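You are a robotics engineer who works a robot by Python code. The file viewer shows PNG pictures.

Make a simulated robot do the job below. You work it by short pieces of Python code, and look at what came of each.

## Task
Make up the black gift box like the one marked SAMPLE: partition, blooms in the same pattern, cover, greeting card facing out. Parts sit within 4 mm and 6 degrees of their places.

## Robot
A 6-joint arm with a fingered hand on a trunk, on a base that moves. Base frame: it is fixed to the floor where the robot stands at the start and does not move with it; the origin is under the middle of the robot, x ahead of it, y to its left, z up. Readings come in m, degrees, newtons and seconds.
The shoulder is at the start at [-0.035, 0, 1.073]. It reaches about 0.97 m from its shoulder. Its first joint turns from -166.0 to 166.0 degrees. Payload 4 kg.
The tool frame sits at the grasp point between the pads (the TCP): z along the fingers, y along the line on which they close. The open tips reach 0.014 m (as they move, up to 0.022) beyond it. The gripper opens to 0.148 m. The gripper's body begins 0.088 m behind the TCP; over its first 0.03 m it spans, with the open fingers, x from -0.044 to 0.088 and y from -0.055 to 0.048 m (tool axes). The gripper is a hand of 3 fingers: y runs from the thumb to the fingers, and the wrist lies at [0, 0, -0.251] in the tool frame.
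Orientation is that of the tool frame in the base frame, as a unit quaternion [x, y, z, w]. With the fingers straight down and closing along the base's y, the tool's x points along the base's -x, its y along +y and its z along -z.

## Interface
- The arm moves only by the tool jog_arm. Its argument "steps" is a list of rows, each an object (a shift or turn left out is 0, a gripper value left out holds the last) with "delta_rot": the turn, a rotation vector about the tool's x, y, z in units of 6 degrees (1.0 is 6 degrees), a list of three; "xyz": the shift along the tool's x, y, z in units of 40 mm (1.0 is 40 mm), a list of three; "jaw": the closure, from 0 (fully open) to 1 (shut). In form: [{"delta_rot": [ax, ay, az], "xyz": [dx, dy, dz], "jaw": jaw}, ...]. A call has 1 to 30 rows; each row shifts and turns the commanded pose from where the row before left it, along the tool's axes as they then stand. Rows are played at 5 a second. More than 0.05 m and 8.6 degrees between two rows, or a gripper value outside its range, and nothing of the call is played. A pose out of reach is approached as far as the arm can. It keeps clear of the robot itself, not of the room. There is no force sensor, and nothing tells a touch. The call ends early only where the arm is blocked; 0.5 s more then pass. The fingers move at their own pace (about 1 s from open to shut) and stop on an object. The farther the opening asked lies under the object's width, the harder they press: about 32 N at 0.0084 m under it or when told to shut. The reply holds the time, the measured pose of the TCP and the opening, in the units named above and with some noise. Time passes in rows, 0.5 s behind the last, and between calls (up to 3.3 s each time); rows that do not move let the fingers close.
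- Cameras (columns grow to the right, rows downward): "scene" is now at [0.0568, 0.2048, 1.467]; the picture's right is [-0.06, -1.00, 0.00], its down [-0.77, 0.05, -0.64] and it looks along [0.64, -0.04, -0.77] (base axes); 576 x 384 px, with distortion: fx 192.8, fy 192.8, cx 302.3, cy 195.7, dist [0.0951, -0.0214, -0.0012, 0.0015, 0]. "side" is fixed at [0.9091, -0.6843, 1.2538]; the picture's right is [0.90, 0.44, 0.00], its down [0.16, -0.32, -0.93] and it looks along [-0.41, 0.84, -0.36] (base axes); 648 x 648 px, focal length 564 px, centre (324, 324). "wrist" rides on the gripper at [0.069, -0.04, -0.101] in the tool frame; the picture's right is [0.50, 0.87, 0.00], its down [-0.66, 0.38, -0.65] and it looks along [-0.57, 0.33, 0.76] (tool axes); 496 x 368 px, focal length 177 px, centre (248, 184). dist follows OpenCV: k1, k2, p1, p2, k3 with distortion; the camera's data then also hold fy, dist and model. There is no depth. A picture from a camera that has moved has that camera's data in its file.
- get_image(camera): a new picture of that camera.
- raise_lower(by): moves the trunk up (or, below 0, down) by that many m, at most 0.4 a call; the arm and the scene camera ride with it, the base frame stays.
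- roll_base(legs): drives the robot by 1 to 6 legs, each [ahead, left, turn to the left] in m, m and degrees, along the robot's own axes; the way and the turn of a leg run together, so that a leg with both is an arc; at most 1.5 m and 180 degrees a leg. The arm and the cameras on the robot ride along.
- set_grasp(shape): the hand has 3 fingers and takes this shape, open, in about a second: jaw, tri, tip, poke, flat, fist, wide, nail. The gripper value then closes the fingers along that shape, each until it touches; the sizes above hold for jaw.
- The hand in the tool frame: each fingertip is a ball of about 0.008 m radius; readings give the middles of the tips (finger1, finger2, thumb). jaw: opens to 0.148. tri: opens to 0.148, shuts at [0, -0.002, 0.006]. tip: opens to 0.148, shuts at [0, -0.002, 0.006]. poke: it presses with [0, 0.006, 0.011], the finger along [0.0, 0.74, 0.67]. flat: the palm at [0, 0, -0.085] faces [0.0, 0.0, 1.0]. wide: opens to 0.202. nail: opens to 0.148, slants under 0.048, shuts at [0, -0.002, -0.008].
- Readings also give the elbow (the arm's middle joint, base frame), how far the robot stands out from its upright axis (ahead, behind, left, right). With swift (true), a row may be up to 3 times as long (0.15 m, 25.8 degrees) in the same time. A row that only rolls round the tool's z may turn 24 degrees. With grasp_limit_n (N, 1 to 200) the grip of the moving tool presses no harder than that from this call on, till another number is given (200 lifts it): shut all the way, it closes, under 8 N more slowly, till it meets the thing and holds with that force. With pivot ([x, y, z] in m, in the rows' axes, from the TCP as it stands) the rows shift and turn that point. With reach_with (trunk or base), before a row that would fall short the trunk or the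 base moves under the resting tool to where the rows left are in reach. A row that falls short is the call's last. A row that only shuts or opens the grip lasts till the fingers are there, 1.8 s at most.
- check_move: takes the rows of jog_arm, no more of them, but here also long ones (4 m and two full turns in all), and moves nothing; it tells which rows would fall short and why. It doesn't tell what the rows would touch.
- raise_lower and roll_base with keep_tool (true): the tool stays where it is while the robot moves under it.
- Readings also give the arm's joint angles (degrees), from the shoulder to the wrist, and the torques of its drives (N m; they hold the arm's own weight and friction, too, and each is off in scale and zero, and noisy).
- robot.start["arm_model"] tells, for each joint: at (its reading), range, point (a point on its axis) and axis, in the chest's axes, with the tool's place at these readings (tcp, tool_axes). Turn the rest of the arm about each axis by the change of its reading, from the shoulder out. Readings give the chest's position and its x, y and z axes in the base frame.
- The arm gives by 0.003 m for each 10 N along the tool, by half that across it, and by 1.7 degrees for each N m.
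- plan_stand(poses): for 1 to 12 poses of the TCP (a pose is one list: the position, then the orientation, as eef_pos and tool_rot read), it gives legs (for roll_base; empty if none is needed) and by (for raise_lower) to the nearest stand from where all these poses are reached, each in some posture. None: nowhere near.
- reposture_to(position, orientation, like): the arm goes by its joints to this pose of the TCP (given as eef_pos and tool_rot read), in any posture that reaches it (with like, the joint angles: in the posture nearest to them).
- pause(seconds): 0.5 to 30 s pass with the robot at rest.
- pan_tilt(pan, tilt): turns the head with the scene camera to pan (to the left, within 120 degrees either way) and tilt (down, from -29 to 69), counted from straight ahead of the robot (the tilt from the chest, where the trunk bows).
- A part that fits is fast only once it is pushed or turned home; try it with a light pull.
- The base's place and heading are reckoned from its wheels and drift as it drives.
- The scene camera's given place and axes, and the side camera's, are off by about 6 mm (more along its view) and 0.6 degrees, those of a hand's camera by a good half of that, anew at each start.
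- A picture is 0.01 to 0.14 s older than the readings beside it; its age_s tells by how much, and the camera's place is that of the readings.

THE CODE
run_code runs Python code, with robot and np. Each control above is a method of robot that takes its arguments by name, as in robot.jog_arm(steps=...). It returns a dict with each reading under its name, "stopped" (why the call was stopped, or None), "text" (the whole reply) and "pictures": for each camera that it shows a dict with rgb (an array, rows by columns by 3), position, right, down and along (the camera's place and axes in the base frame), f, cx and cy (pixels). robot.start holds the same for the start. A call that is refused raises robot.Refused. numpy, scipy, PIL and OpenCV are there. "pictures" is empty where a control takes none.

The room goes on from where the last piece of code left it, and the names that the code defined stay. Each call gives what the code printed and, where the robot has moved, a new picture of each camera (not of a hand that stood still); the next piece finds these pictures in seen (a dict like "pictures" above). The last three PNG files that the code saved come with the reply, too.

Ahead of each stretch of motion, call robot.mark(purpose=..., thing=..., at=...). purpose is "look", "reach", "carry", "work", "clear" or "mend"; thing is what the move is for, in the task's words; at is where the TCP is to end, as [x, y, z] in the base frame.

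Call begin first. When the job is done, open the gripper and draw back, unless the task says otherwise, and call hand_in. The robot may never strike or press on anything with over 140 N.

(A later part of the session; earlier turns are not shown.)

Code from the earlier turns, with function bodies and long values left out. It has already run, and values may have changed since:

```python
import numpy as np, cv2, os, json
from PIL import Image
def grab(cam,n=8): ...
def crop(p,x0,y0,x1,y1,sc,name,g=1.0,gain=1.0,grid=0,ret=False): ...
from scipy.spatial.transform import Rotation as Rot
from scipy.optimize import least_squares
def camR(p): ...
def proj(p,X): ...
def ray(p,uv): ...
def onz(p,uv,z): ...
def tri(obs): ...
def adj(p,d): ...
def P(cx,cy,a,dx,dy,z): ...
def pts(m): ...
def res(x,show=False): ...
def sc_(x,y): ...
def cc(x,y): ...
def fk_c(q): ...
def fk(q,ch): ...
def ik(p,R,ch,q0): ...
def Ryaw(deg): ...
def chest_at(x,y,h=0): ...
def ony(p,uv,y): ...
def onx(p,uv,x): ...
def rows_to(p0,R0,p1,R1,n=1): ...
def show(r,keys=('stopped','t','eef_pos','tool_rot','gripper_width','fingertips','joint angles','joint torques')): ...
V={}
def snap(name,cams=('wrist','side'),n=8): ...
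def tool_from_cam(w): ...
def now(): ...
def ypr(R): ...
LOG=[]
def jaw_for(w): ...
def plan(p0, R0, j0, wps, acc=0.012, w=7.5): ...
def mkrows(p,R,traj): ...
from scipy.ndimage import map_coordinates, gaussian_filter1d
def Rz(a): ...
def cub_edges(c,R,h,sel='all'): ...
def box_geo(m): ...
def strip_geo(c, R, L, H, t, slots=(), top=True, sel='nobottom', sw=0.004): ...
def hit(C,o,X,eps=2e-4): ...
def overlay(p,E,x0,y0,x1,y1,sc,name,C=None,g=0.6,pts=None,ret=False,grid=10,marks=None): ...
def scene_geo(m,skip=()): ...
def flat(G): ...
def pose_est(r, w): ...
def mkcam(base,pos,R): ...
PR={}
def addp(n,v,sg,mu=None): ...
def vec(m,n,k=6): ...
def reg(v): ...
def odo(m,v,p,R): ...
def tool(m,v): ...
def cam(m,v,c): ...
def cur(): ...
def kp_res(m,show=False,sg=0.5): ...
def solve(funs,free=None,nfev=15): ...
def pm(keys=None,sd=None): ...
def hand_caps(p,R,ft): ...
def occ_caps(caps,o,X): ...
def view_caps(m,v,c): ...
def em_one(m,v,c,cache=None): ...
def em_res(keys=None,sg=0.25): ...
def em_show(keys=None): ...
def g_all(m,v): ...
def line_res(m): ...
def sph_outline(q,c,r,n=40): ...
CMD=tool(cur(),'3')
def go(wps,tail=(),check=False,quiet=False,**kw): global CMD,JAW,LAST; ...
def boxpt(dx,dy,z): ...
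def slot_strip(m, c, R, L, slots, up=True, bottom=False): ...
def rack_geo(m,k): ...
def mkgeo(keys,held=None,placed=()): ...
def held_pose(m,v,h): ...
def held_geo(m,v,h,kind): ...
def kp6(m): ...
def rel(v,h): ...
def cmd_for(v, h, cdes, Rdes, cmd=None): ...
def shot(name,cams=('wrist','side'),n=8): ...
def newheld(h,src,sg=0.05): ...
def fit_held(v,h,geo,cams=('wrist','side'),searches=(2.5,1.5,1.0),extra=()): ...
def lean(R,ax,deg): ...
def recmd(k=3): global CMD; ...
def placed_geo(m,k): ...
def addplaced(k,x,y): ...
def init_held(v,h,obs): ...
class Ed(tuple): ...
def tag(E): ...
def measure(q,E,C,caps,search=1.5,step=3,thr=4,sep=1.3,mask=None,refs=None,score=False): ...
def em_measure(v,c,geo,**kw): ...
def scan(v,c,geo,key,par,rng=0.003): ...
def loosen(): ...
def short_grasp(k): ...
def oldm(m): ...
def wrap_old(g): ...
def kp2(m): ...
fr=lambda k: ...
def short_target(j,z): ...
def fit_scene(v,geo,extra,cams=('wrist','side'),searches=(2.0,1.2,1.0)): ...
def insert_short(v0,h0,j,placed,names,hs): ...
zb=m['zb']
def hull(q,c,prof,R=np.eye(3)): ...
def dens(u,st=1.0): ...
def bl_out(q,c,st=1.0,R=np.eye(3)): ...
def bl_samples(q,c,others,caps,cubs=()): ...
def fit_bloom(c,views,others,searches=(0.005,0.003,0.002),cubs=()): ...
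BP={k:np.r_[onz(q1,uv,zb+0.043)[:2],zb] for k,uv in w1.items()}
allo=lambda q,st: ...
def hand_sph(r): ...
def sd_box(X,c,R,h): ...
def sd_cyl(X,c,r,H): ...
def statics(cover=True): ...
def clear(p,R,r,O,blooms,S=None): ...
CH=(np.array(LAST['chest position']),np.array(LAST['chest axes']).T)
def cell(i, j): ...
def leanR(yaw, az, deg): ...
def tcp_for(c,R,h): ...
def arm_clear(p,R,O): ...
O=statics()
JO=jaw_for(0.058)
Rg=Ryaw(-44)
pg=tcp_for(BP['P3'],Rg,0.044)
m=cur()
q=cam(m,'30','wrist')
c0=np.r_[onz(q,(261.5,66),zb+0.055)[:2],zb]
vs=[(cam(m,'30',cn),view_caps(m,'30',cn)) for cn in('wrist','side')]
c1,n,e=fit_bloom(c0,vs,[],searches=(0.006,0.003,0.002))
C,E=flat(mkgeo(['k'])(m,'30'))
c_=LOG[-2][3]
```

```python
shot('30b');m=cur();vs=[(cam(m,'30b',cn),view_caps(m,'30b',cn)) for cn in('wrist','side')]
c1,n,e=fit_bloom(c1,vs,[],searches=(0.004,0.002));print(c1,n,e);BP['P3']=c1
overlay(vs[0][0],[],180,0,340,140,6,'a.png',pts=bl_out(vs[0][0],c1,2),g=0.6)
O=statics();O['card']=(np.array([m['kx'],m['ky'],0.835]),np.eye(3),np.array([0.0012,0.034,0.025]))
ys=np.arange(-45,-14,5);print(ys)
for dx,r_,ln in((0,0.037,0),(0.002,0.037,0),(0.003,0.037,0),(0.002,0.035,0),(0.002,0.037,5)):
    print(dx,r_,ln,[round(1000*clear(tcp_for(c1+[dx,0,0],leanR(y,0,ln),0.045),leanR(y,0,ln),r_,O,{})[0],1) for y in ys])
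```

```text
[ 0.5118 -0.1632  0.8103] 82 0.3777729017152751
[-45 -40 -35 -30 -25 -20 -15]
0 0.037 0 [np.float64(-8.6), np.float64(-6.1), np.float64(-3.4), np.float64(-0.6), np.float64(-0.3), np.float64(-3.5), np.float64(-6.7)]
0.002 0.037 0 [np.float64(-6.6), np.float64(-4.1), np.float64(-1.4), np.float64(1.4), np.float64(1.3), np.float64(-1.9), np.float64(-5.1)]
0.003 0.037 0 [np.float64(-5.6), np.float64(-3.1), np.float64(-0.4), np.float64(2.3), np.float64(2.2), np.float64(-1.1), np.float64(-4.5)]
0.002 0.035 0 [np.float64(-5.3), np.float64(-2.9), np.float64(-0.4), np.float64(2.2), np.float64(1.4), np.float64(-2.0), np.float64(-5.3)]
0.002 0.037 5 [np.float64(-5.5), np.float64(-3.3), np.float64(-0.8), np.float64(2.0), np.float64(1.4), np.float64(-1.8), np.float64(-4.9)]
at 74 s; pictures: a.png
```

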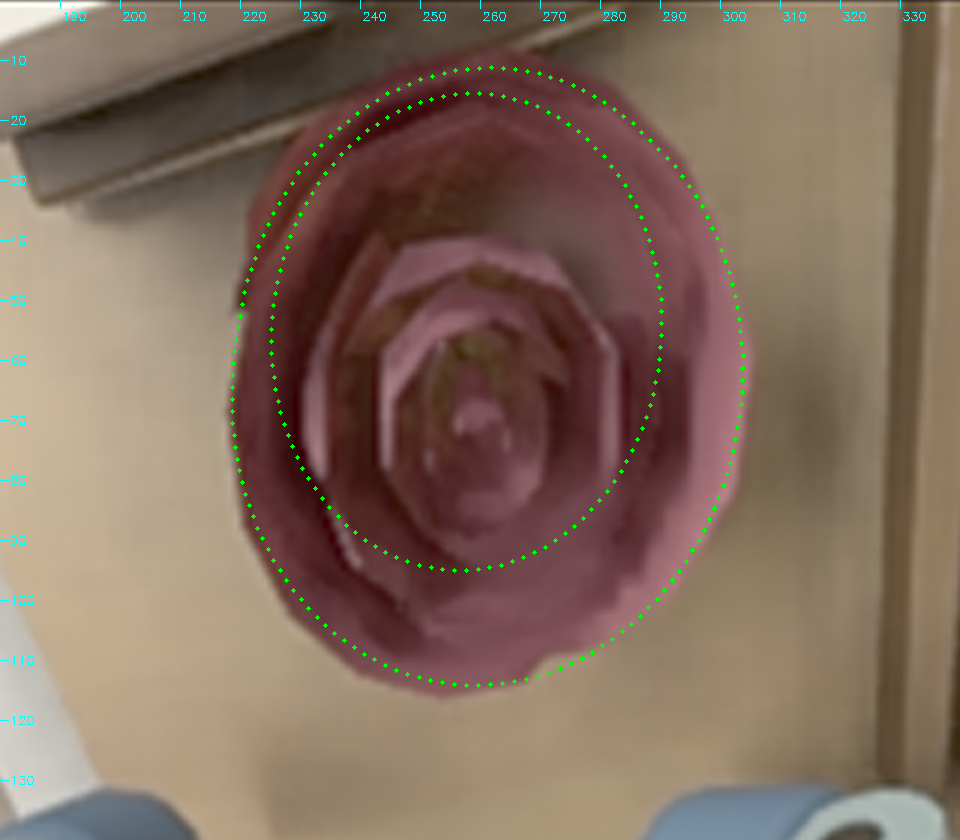

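```python
Rg=Ryaw(-27.5);pg=tcp_for(BP['P3']+[0.003,0,0],Rg,0.045)
robot.mark(purpose='mend',thing='pink bloom',at=pg.tolist())
go([dict(p=CMD[0]+[0,0,0.036],v=0.02,b=0.012),dict(p=pg+[0,0,0.034],R=Rg,v=0.025)])
shot('31');m=cur();q=cam(m,'31','wrist');c1,n,e=fit_bloom(BP['P3'],[(cam(m,'31',cn),view_caps(m,'31',cn)) for cn in('wrist','side')],[],searches=(0.004,0.002));print(c1,n,e)
C,E=flat(mkgeo(['k'])(m,'31'))
overlay(q,E,130,50,350,230,6,'a.png',C,pts=bl_out(q,c1,2),g=0.7)
```

```text
7 rows t 75.6 tcp [ 0.5145 -0.1633  0.896 ] err [-0.2 -0.1  0.8] rerr [-0.13 -0.04 -0.01] jaw 0.608 w 0.0578 [[0.0324, 0.0174, 0.0064], [-0.0323, 0.0188, 0.0066], [0.0001, -0.037, 0.0061]] q [50.9, 30.5, 0.0, 95.4, 10.1, 48.2, -120.0] tq [2.13, -18.09, -0.25, -6.19, -0.12, 0.09, 0.03]
[ 0.5118 -0.1635  0.8103] 123 0.3870440694184045
at 76 s; pictures: scene, wrist, side, a.png
```

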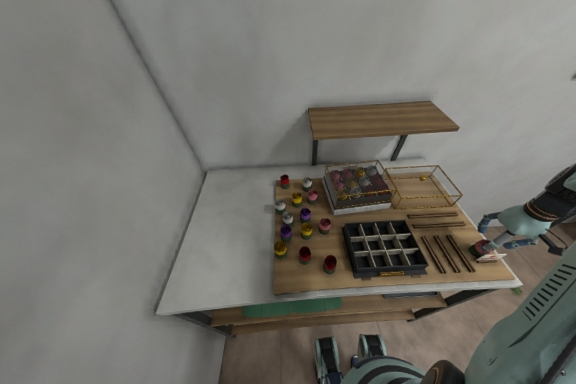

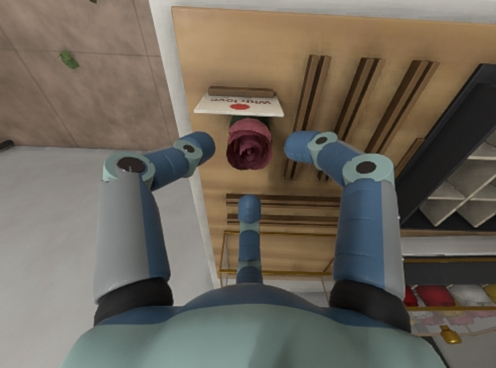

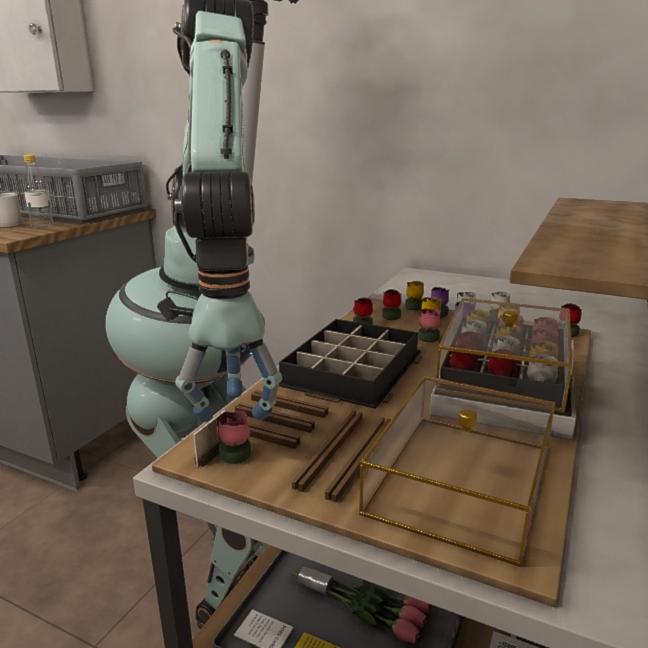

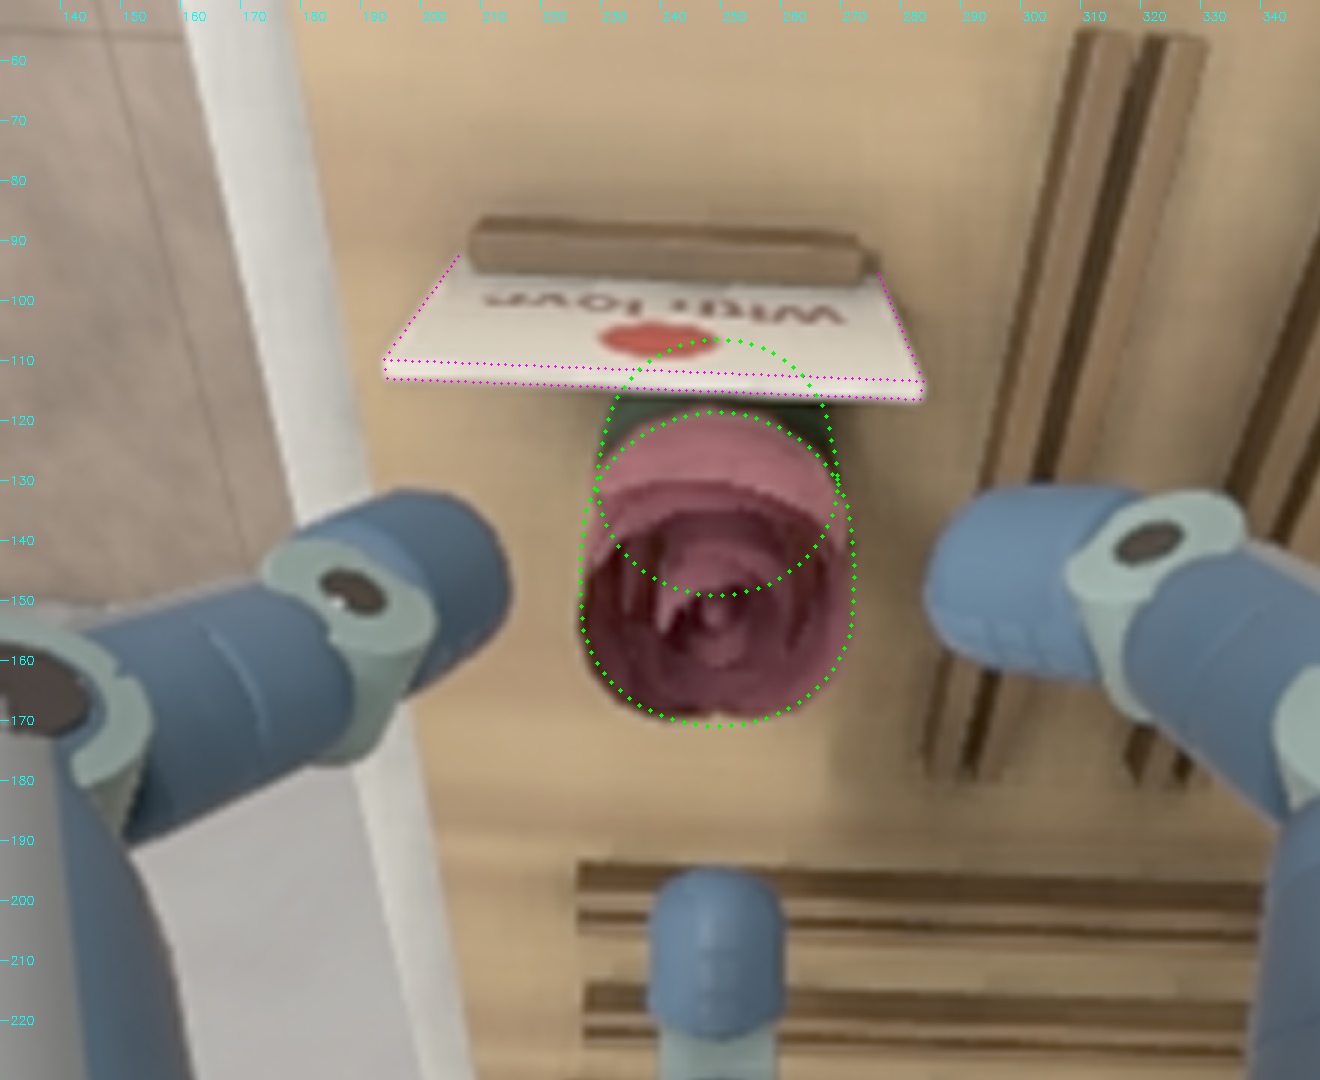

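```python
robot.mark(purpose='mend',thing='pink bloom',at=pg.tolist())
go([dict(p=pg,v=0.009)])
shot('32');m=cur();q=cam(m,'32','wrist');c2,n,e=fit_bloom(c1,[(cam(m,'32',cn),view_caps(m,'32',cn)) for cn in('wrist','side')],[],searches=(0.004,0.002));print(c2,n,e)
overlay(q,E,130,70,350,240,6,'a.png',C,pts=bl_out(q,c2,2),g=0.7)
```

```text
5 rows t 76.9 tcp [ 0.5135 -0.1638  0.8614] err [-1.2 -0.6  0.1] rerr [-0.04  0.13 -0.02] jaw 0.608 w 0.0578 [[0.0324, 0.0174, 0.0064], [-0.0323, 0.0188, 0.0066], [0.0001, -0.037, 0.0061]] q [50.4, 33.8, 0.0, 96.0, 10.6, 44.5, -120.4] tq [2.68, -20.38, -0.1, -5.09, 0.03, -0.03, -0.04]
[ 0.5113 -0.1635  0.8103] 121 0.4336974834465327
at 77 s; pictures: scene, wrist, side, a.png
```

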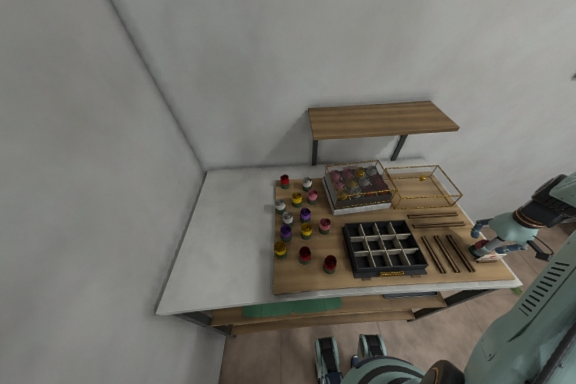

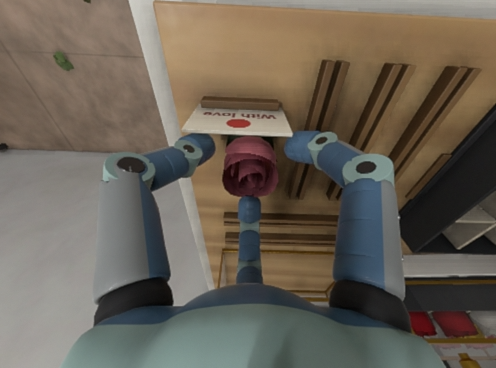

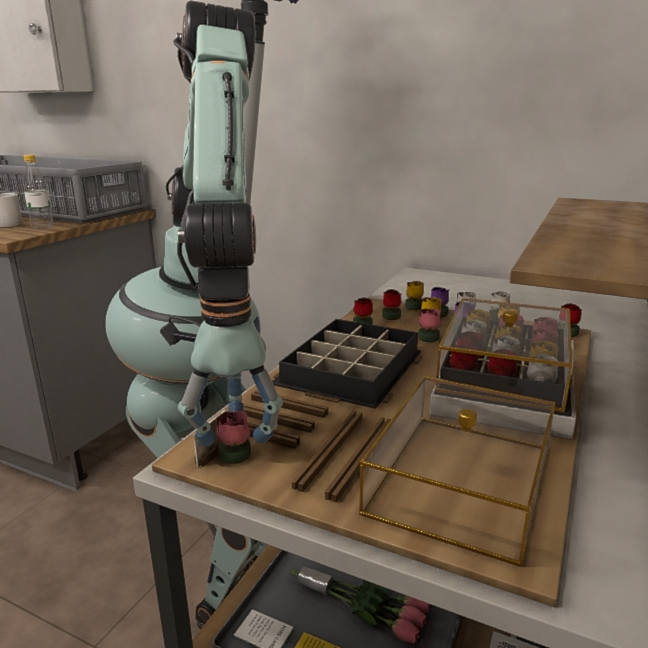

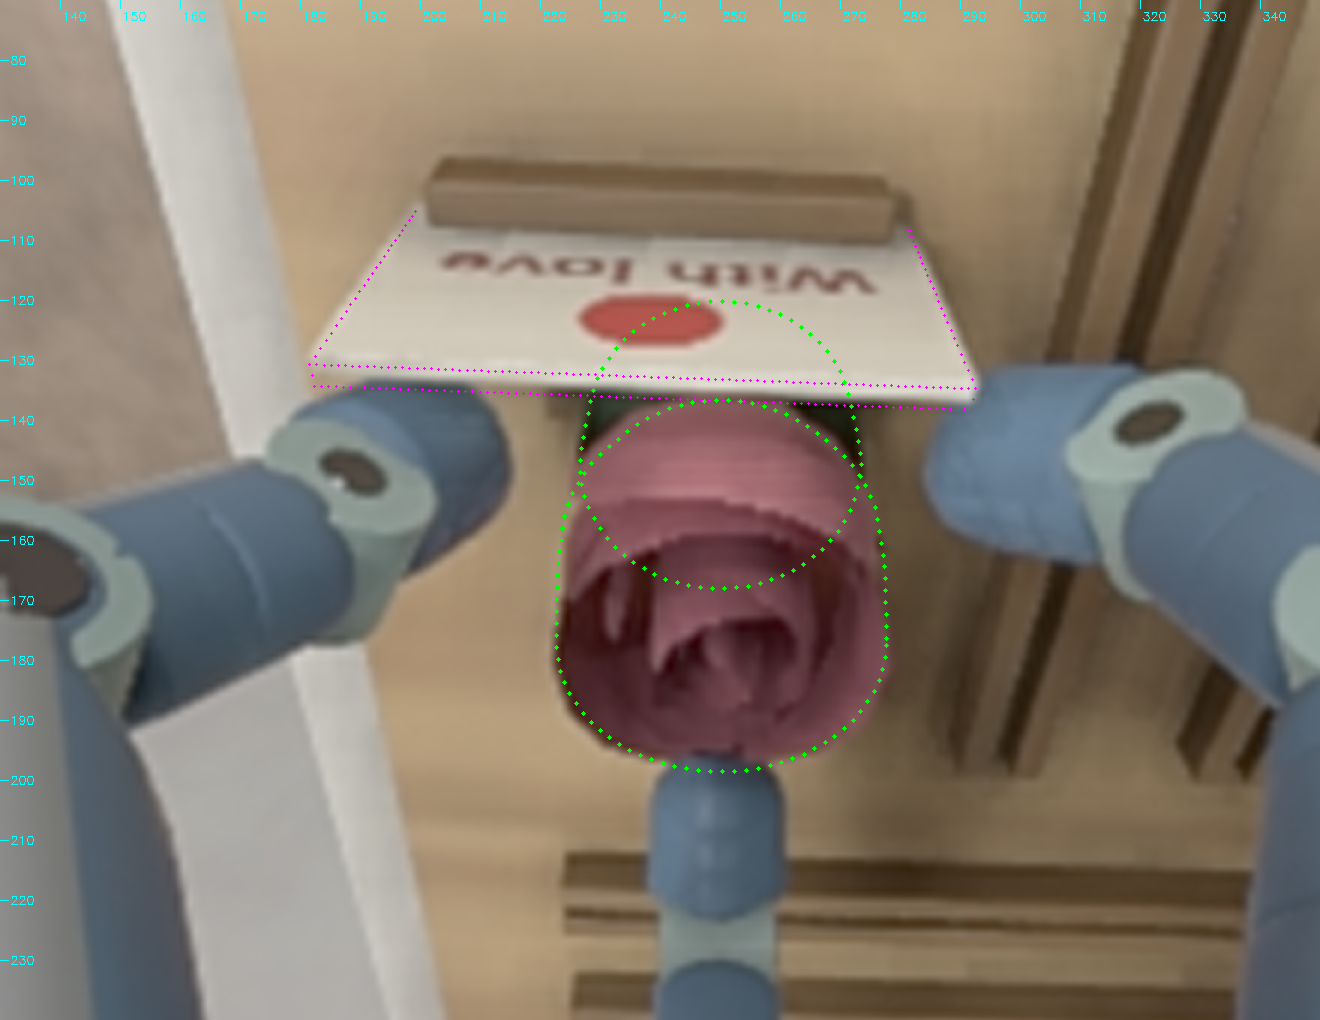

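```python
robot.mark(purpose='reach',thing='pink bloom',at=pg.tolist())
go([],tail=[jaw_for(0.036)],grasp_limit_n=5)
shot('33');m=cur();q=cam(m,'33','wrist');c2,n,e=fit_bloom(c1,[(cam(m,'33',cn),view_caps(m,'33',cn)) for cn in('wrist','side')],[],searches=(0.004,0.002));print(c2,n,e)
overlay(q,E,150,90,350,240,6,'a.png',C,pts=bl_out(q,c2,2),g=0.7)
q=cam(m,'33','side');overlay(q,[],185,385,290,480,12,'b.png',pts=bl_out(q,c2,2),g=0.7)
```

```text
1 rows t 78.2 tcp [ 0.5135 -0.1638  0.8613] err [-1.3 -0.6  0.1] rerr [-0.11  0.09 -0.03] jaw 0.757 w 0.0399 [[0.0236, 0.014, 0.0059], [-0.023, 0.0128, 0.005], [0.0004, -0.0262, 0.0056]] q [50.4, 33.8, 0.0, 96.1, 10.6, 44.4, -120.4] tq [2.92, -19.38, -0.2, -5.58, 0.03, -0.05, 0.02]
[ 0.5128 -0.1623  0.8103] 93 0.4065098711255407
at 78 s; pictures: scene, wrist, side, a.png, b.png
```

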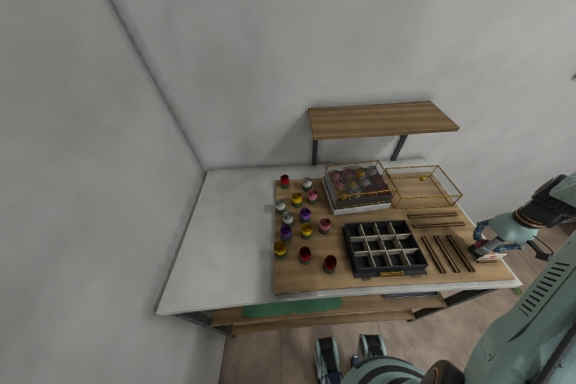

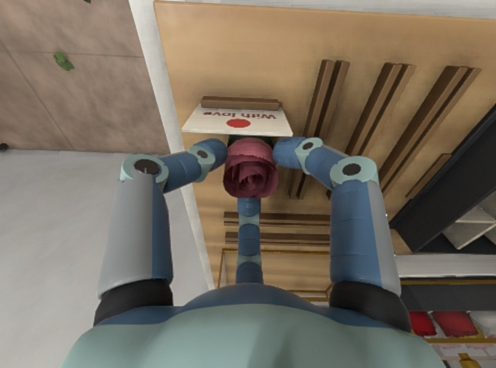

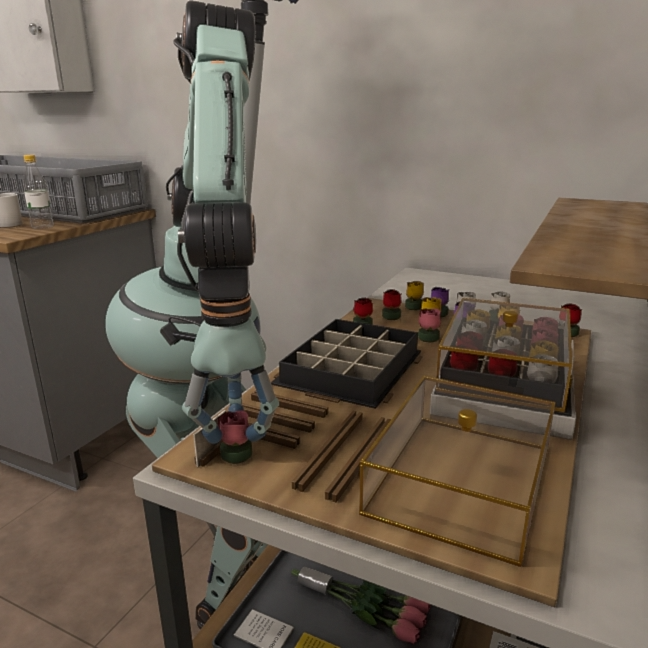

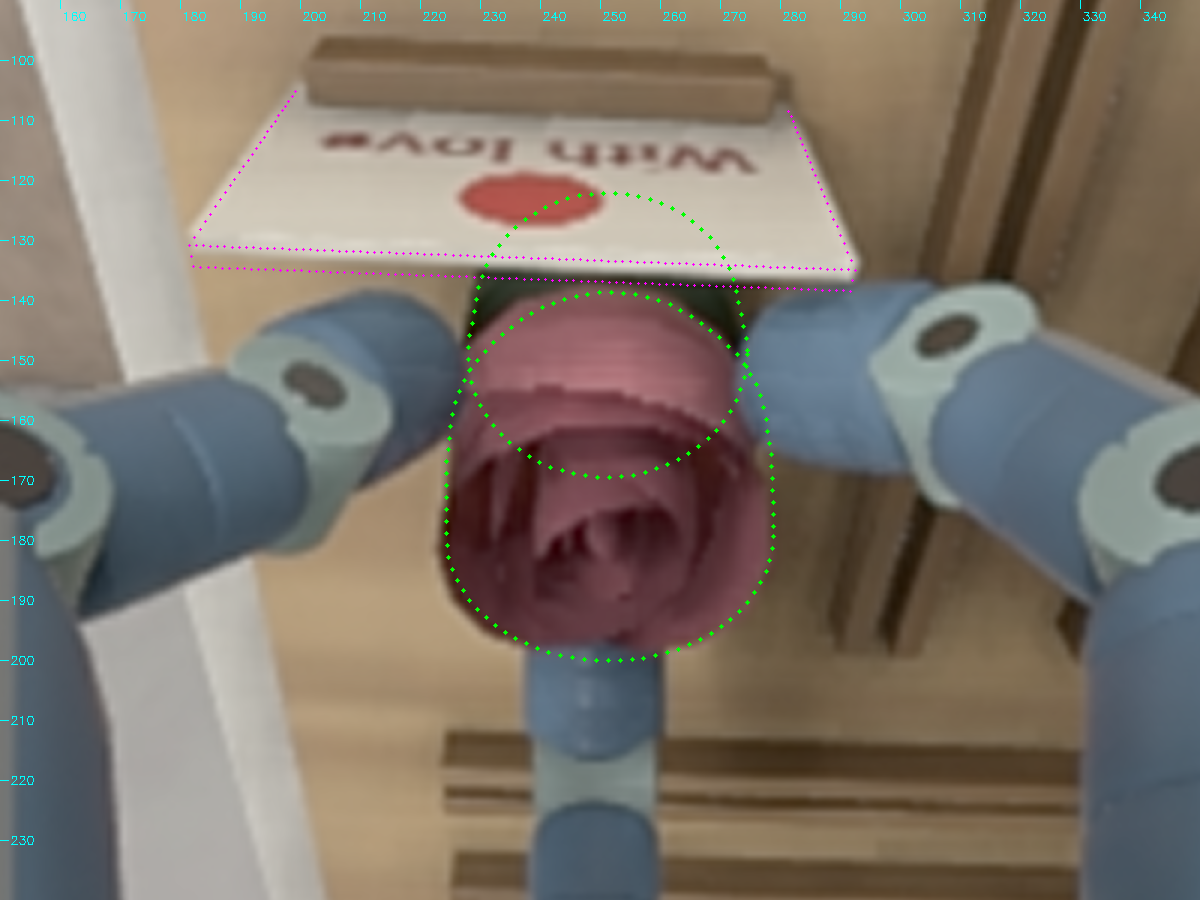

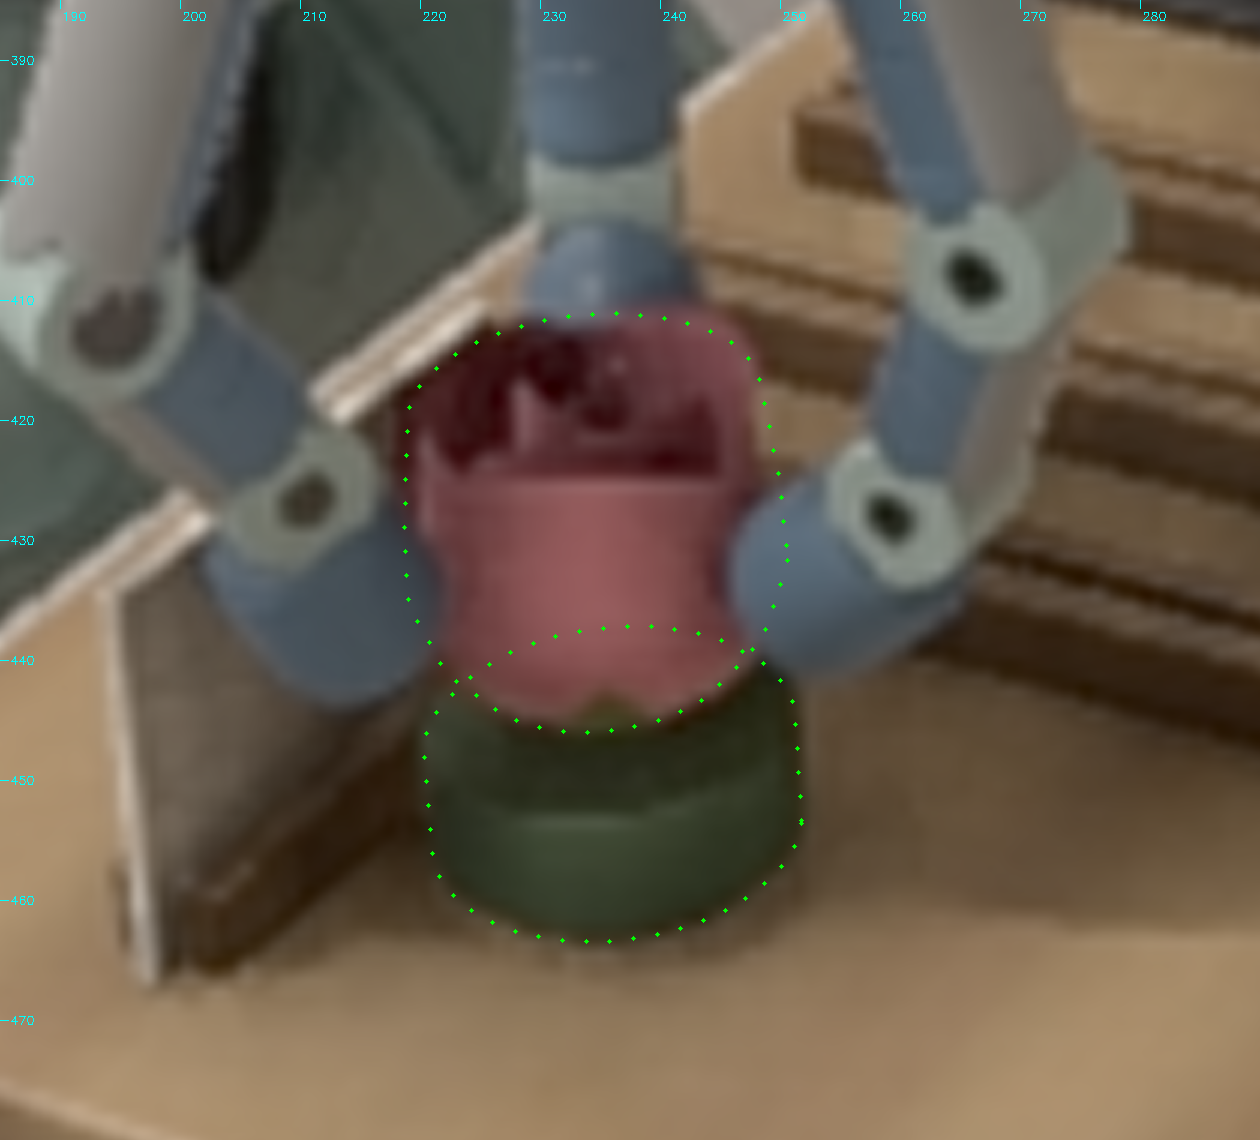

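```python
def fit_bloom5(c,R,views,others=(),cubs=(),searches=(0.004,0.003,0.002),sg=(0.003,0.003,0.002,0.06,0.06)):
    # pose about the grip height; returns foot point and axes
    h=0.045;g0=c+R[:,2]*h;x=np.zeros(5);R0_=R
    pose=lambda x:(lambda RR:(g0+x[:3]*1e-3-RR[:,2]*h,RR))(Rot.from_rotvec([x[3]*0.02,x[4]*0.02,0]).as_matrix()@R0_)
    for sr in searches:
        c,R=pose(x);G=[]
        for q,caps in views:
            dep=(c+[0,0,.03]-q['position'])@q['along'];sp=max(1.0,sr*q['f']/dep);ss=np.arange(-sp-1,sp+1.01,0.25);ob=[]
            Tq=dict(q);Tq['position']=R.T@(q['position']-c);Tq['right'],Tq['down'],Tq['along']=(R.T@camR(q)).T;tr=lambda X:R.T@(X-c)
            for dX,U,N,w in bl_samples(Tq,np.zeros(3),[tr(o) for o in others],[(tr(a),tr(b),r) for a,b,r in caps],[(tr(a),R.T@b,hh) for a,b,hh in cubs]):
                g=U+ss[:,None]*N-0.5;pr=np.stack([map_coordinates(q['rgb'][...,k],[g[:,1],g[:,0]],order=1,mode='nearest') for k in range(3)],1)
                gv=gaussian_filter1d(pr,2,axis=0,order=1,mode='nearest')*4;gr=np.linalg.norm(gv,axis=1)+2*np.linalg.norm(gv-gv.mean(1,keepdims=True),axis=1)
                pk=[j for j in range(1,len(ss)-1) if gr[j]>gr[j-1] and gr[j]>=gr[j+1] and abs(ss[j])<=sp and gr[j]>6]
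                if not pk: continue
                j=max(pk,key=lambda j:gr[j]*np.exp(-ss[j]**2/(2*(0.7*sp)**2)));ob.append((dX,U+ss[j]*N,N,w/np.hypot(0.4,0.001*q['f']/dep)))
            if ob: G.append((q,*[np.array([o[k] for o in ob]) for k in range(4)]))
        def f(x):
            c,R=pose(x);r=np.concatenate([((proj(q,c+dX@R.T)-U)*N).sum(1)*w for q,dX,U,N,w in G]);r=np.sign(r)*np.sqrt(np.log1p(r*r))
            return np.r_[r,x*[1e-3,1e-3,1e-3,0.02,0.02]/np.array(sg)]
        x=least_squares(f,x).x
    return (*pose(x),[len(g[1]) for g in G])
def tile(ims,name,h=None):
    h=h or max(i.shape[0] for i in ims);Image.fromarray(np.concatenate([np.pad(i,((0,h-i.shape[0]),(0,4),(0,0))) for i in ims],1)).save(name)
def around(q,X,half,sc,**kw):
    u=proj(q,X)[0];x0,y0=int(u[0]-half),int(u[1]-half);return overlay(q,kw.pop('E',[]),x0,y0,x0+2*half,y0+2*half,sc,'',ret=True,g=0.7,**kw)
PLACED=['LF','LN','SL','SM','SR'];gB=mkgeo(['box'],None,PLACED)
def check_hang(v,hold,cams=('wrist','side')):
    m=cur();p,R=tool(m,v);vs=[(cam(m,v,cn),view_caps(m,v,cn)) for cn in cams]
    c,Rb,n=fit_bloom5(p+R@hold[0],R@hold[1],vs,list(INB.values()),box_geo(m)[0]);print('foot',c,'axis',np.round(np.degrees(Rb[:2,2]),1),n,'in tool',R.T@(c-p))
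    C,E=flat(gB(m,v))
    tile([around(vs[0][0],c+[0,0,.03],75,5,pts=bl_out(vs[0][0],c,3,Rb),E=E,C=C)]+[around(q,c+[0,0,.02],37,10,pts=bl_out(q,c,2,Rb)) for q,_ in vs[1:]],'a.png')
    return c,Rb
INB={};p,R=tool(cur(),'33');HOLD=(R.T@(c2-p),R.T)
t=cell(0,3);Rp=Ryaw(-44);ph=t+[0,0,0.044]-Rp@HOLD[0]
robot.mark(purpose='carry',thing='pink bloom',at=ph.tolist())
go([dict(p=CMD[0]+[0.001,0,0.012],v=0.008,b=0.003),dict(p=CMD[0]+[0.003,0,0.066],v=0.025,b=0.015),dict(p=ph+[0,-0.02,0.012],R=Rp,v=0.035,b=0.02),dict(p=ph,v=0.015)])
shot('34');c,Rb=check_hang('34',HOLD);print('target',t)
```

```text
14 rows t 81.4 tcp [0.4881 0.0676 0.9101] err [-1.2  0.8 -0.7] rerr [ 0.03 -0.12  0.  ] jaw 0.757 w 0.0391 [[0.0236, 0.014, 0.0059], [-0.0225, 0.013, 0.0059], [0.0004, -0.0262, 0.0056]] q [30.4, 7.3, 0.0, 129.4, 8.7, 35.1, -83.5] tq [1.73, -11.87, -0.05, -4.47, 0.18, 0.15, -0.1]
foot [0.4873 0.0686 0.8597] axis [-0.8  0.3] [48, 54] in tool [0.0013 0.0001 0.0505]
target [0.4891 0.0684 0.8158]
at 81 s; pictures: scene, wrist, side, a.png
```

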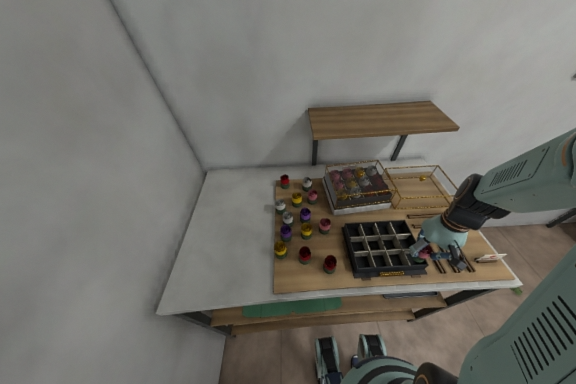

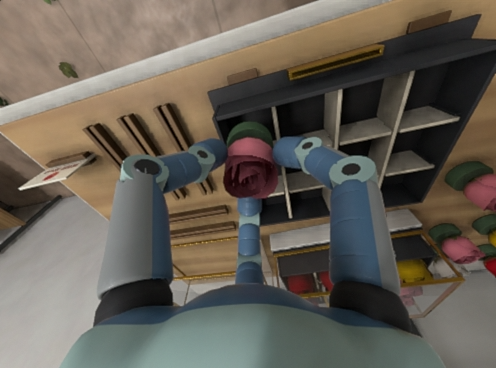

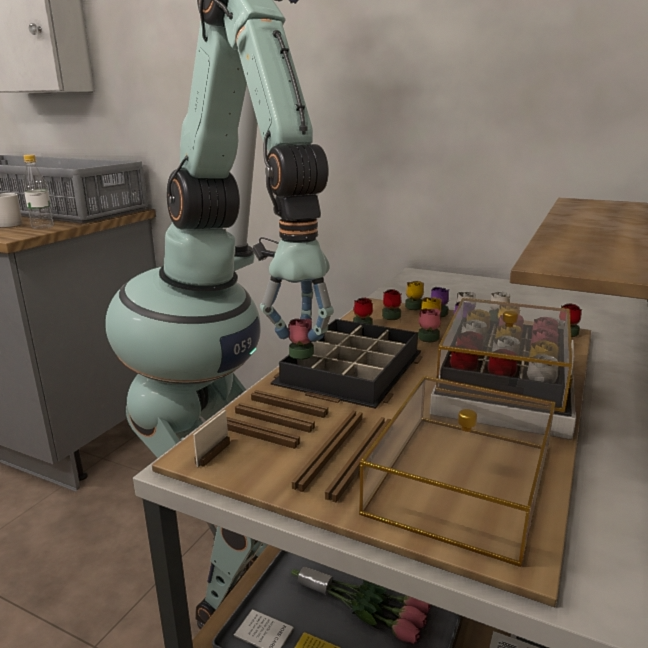

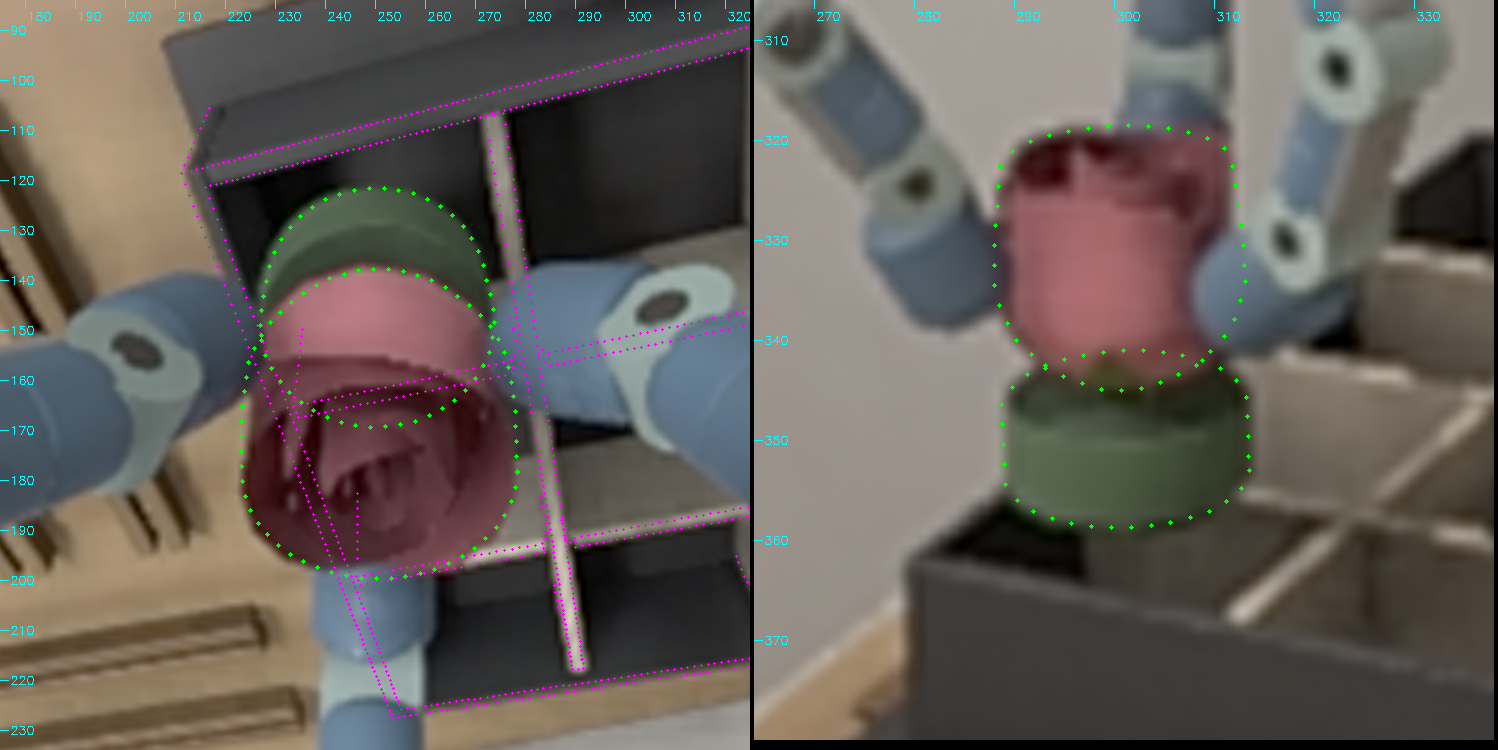

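```python
import inspect
O=statics()
c=cell(0,3);print(c)
for dz in (0,0.0015,0.003):
    p=c+[0,0,0.0505+dz]
    print(dz,[ (r,clear(p,Ryaw(-44),r,O,{})) for r in (0.0267,0.031,0.034,0.037)])
print(LOG[-1][0]['fingertips'],LOG[-1][1],LOG[-1][3][0])
print([ (np.round((l[1]-l[3][0])*1e3,1)) for l in LOG[-8:]])
check_hang('34',HOLD)
```

```text
[0.4891 0.0684 0.8158]
0 [(0.0267, (np.float64(0.00077161839291668), 'wall3')), (0.031, (np.float64(-0.000887151432988887), 'wall3')), (0.034, (np.float64(-0.001541911554498565), 'wall3')), (0.037, (np.float64(-0.0016840211747672987), 'wall3'))]
0.0015 [(0.0267, (np.float64(0.0019598768536623103), 'wall3')), (0.031, (np.float64(0.0004962854187576075), 'wall3')), (0.034, (np.float64(-6.400790990760546e-05), 'wall3')), (0.037, (np.float64(-0.00018402117476724184), 'wall3'))]
0.003 [(0.0267, (np.float64(0.0032131973081134003), 'wall3')), (0.031, (np.float64(0.0019087110747260001), 'wall3')), (0.034, (np.float64(0.0014198147482779727), 'wall3')), (0.037, (np.float64(0.001315978825232704), 'wall3'))]
[[0.0236, 0.014, 0.0059], [-0.0225, 0.013, 0.0059], [0.0004, -0.0262, 0.0056]] [0.4881 0.0676 0.9101] [0.4893 0.0668 0.9109]
[array([ 1.1, -0.5,  1.5]), array([ 1.5, -0.1, -0.2]), array([-0. ,  0. , -0.2]), array([-1. ,  0.8, -0.2]), array([-0.2, -0.1,  0.8]), array([-1.2, -0.6,  0.1]), array([-1.3, -0.6,  0.1]), array([-1.2,  0.8, -0.7])]
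foot [0.4873 0.0686 0.8597] axis [-0.8  0.3] [48, 54] in tool [0.0013 0.0001 0.0505]
at 81 s; pictures: a.png
```

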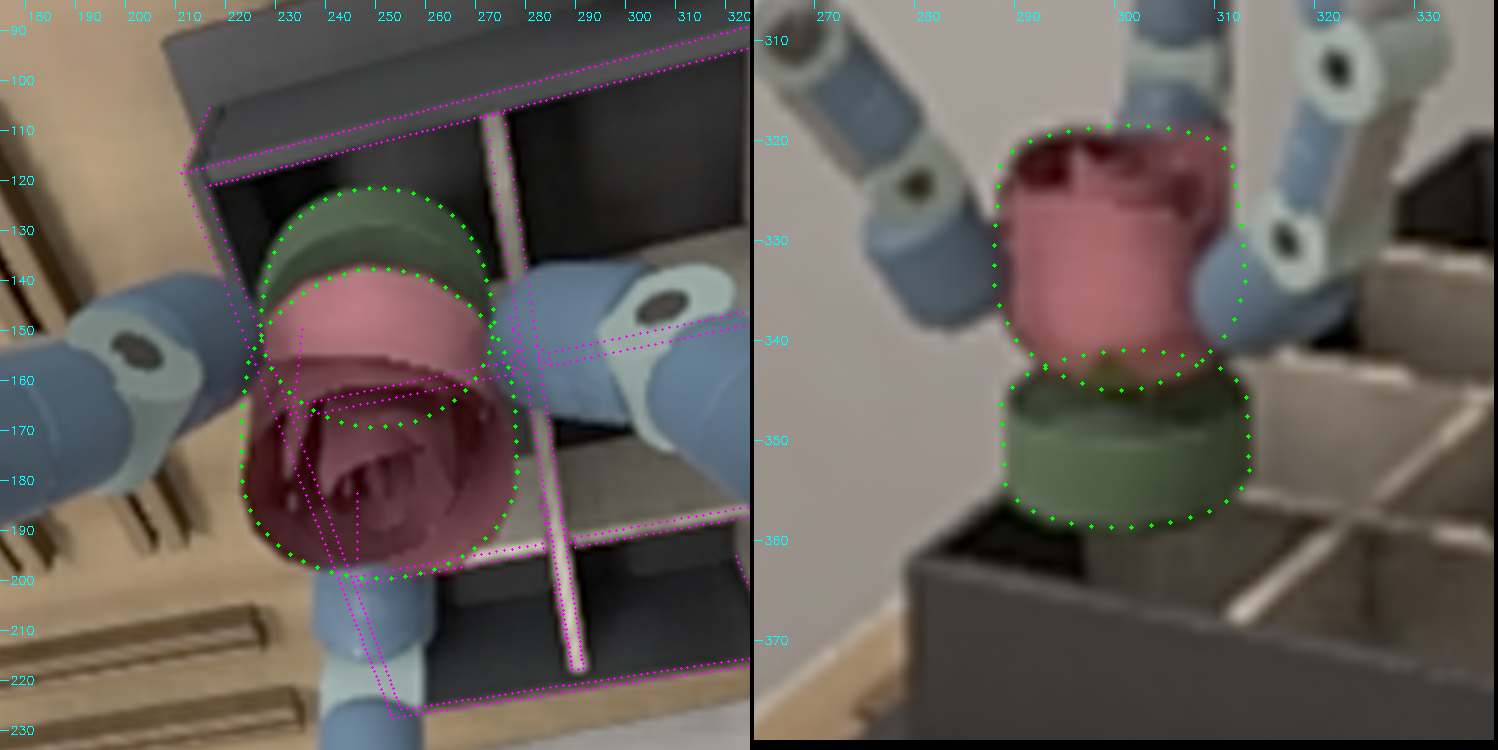

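View /tmp/a.png

```text
The path /tmp/a.png does not exist. Please provide a valid path.
```

```python
p=CMD[0]+[0.0014,0.0,-0.0428]
robot.mark(purpose='carry',thing='pink bloom',at=p.tolist())
go([dict(p=p,v=0.012)])
shot('35')
c,Rb=check_hang('35',HOLD);print(c-cell(0,3))
```

```text
5 rows t 82.9 tcp [0.4902 0.0664 0.8697] err [-0.5 -0.4  1.7] rerr [ 0.01 -0.1  -0.01] jaw 0.757 w 0.0392 [[0.0236, 0.014, 0.0059], [-0.0225, 0.013, 0.0059], [-0.0006, -0.0273, 0.0043]] q [29.8, 13.2, 0.0, 130.3, 10.2, 28.4, -84.8] tq [0.64, -11.55, 0.09, -3.15, 0.08, 0.05, 0.02]
foot [0.4888 0.0685 0.8192] axis [ 0.1 -1. ] [33, 17] in tool [0.0025 0.0005 0.0506]
[-0.0003  0.0001  0.0034]
at 83 s; pictures: scene, wrist, side, a.png
```

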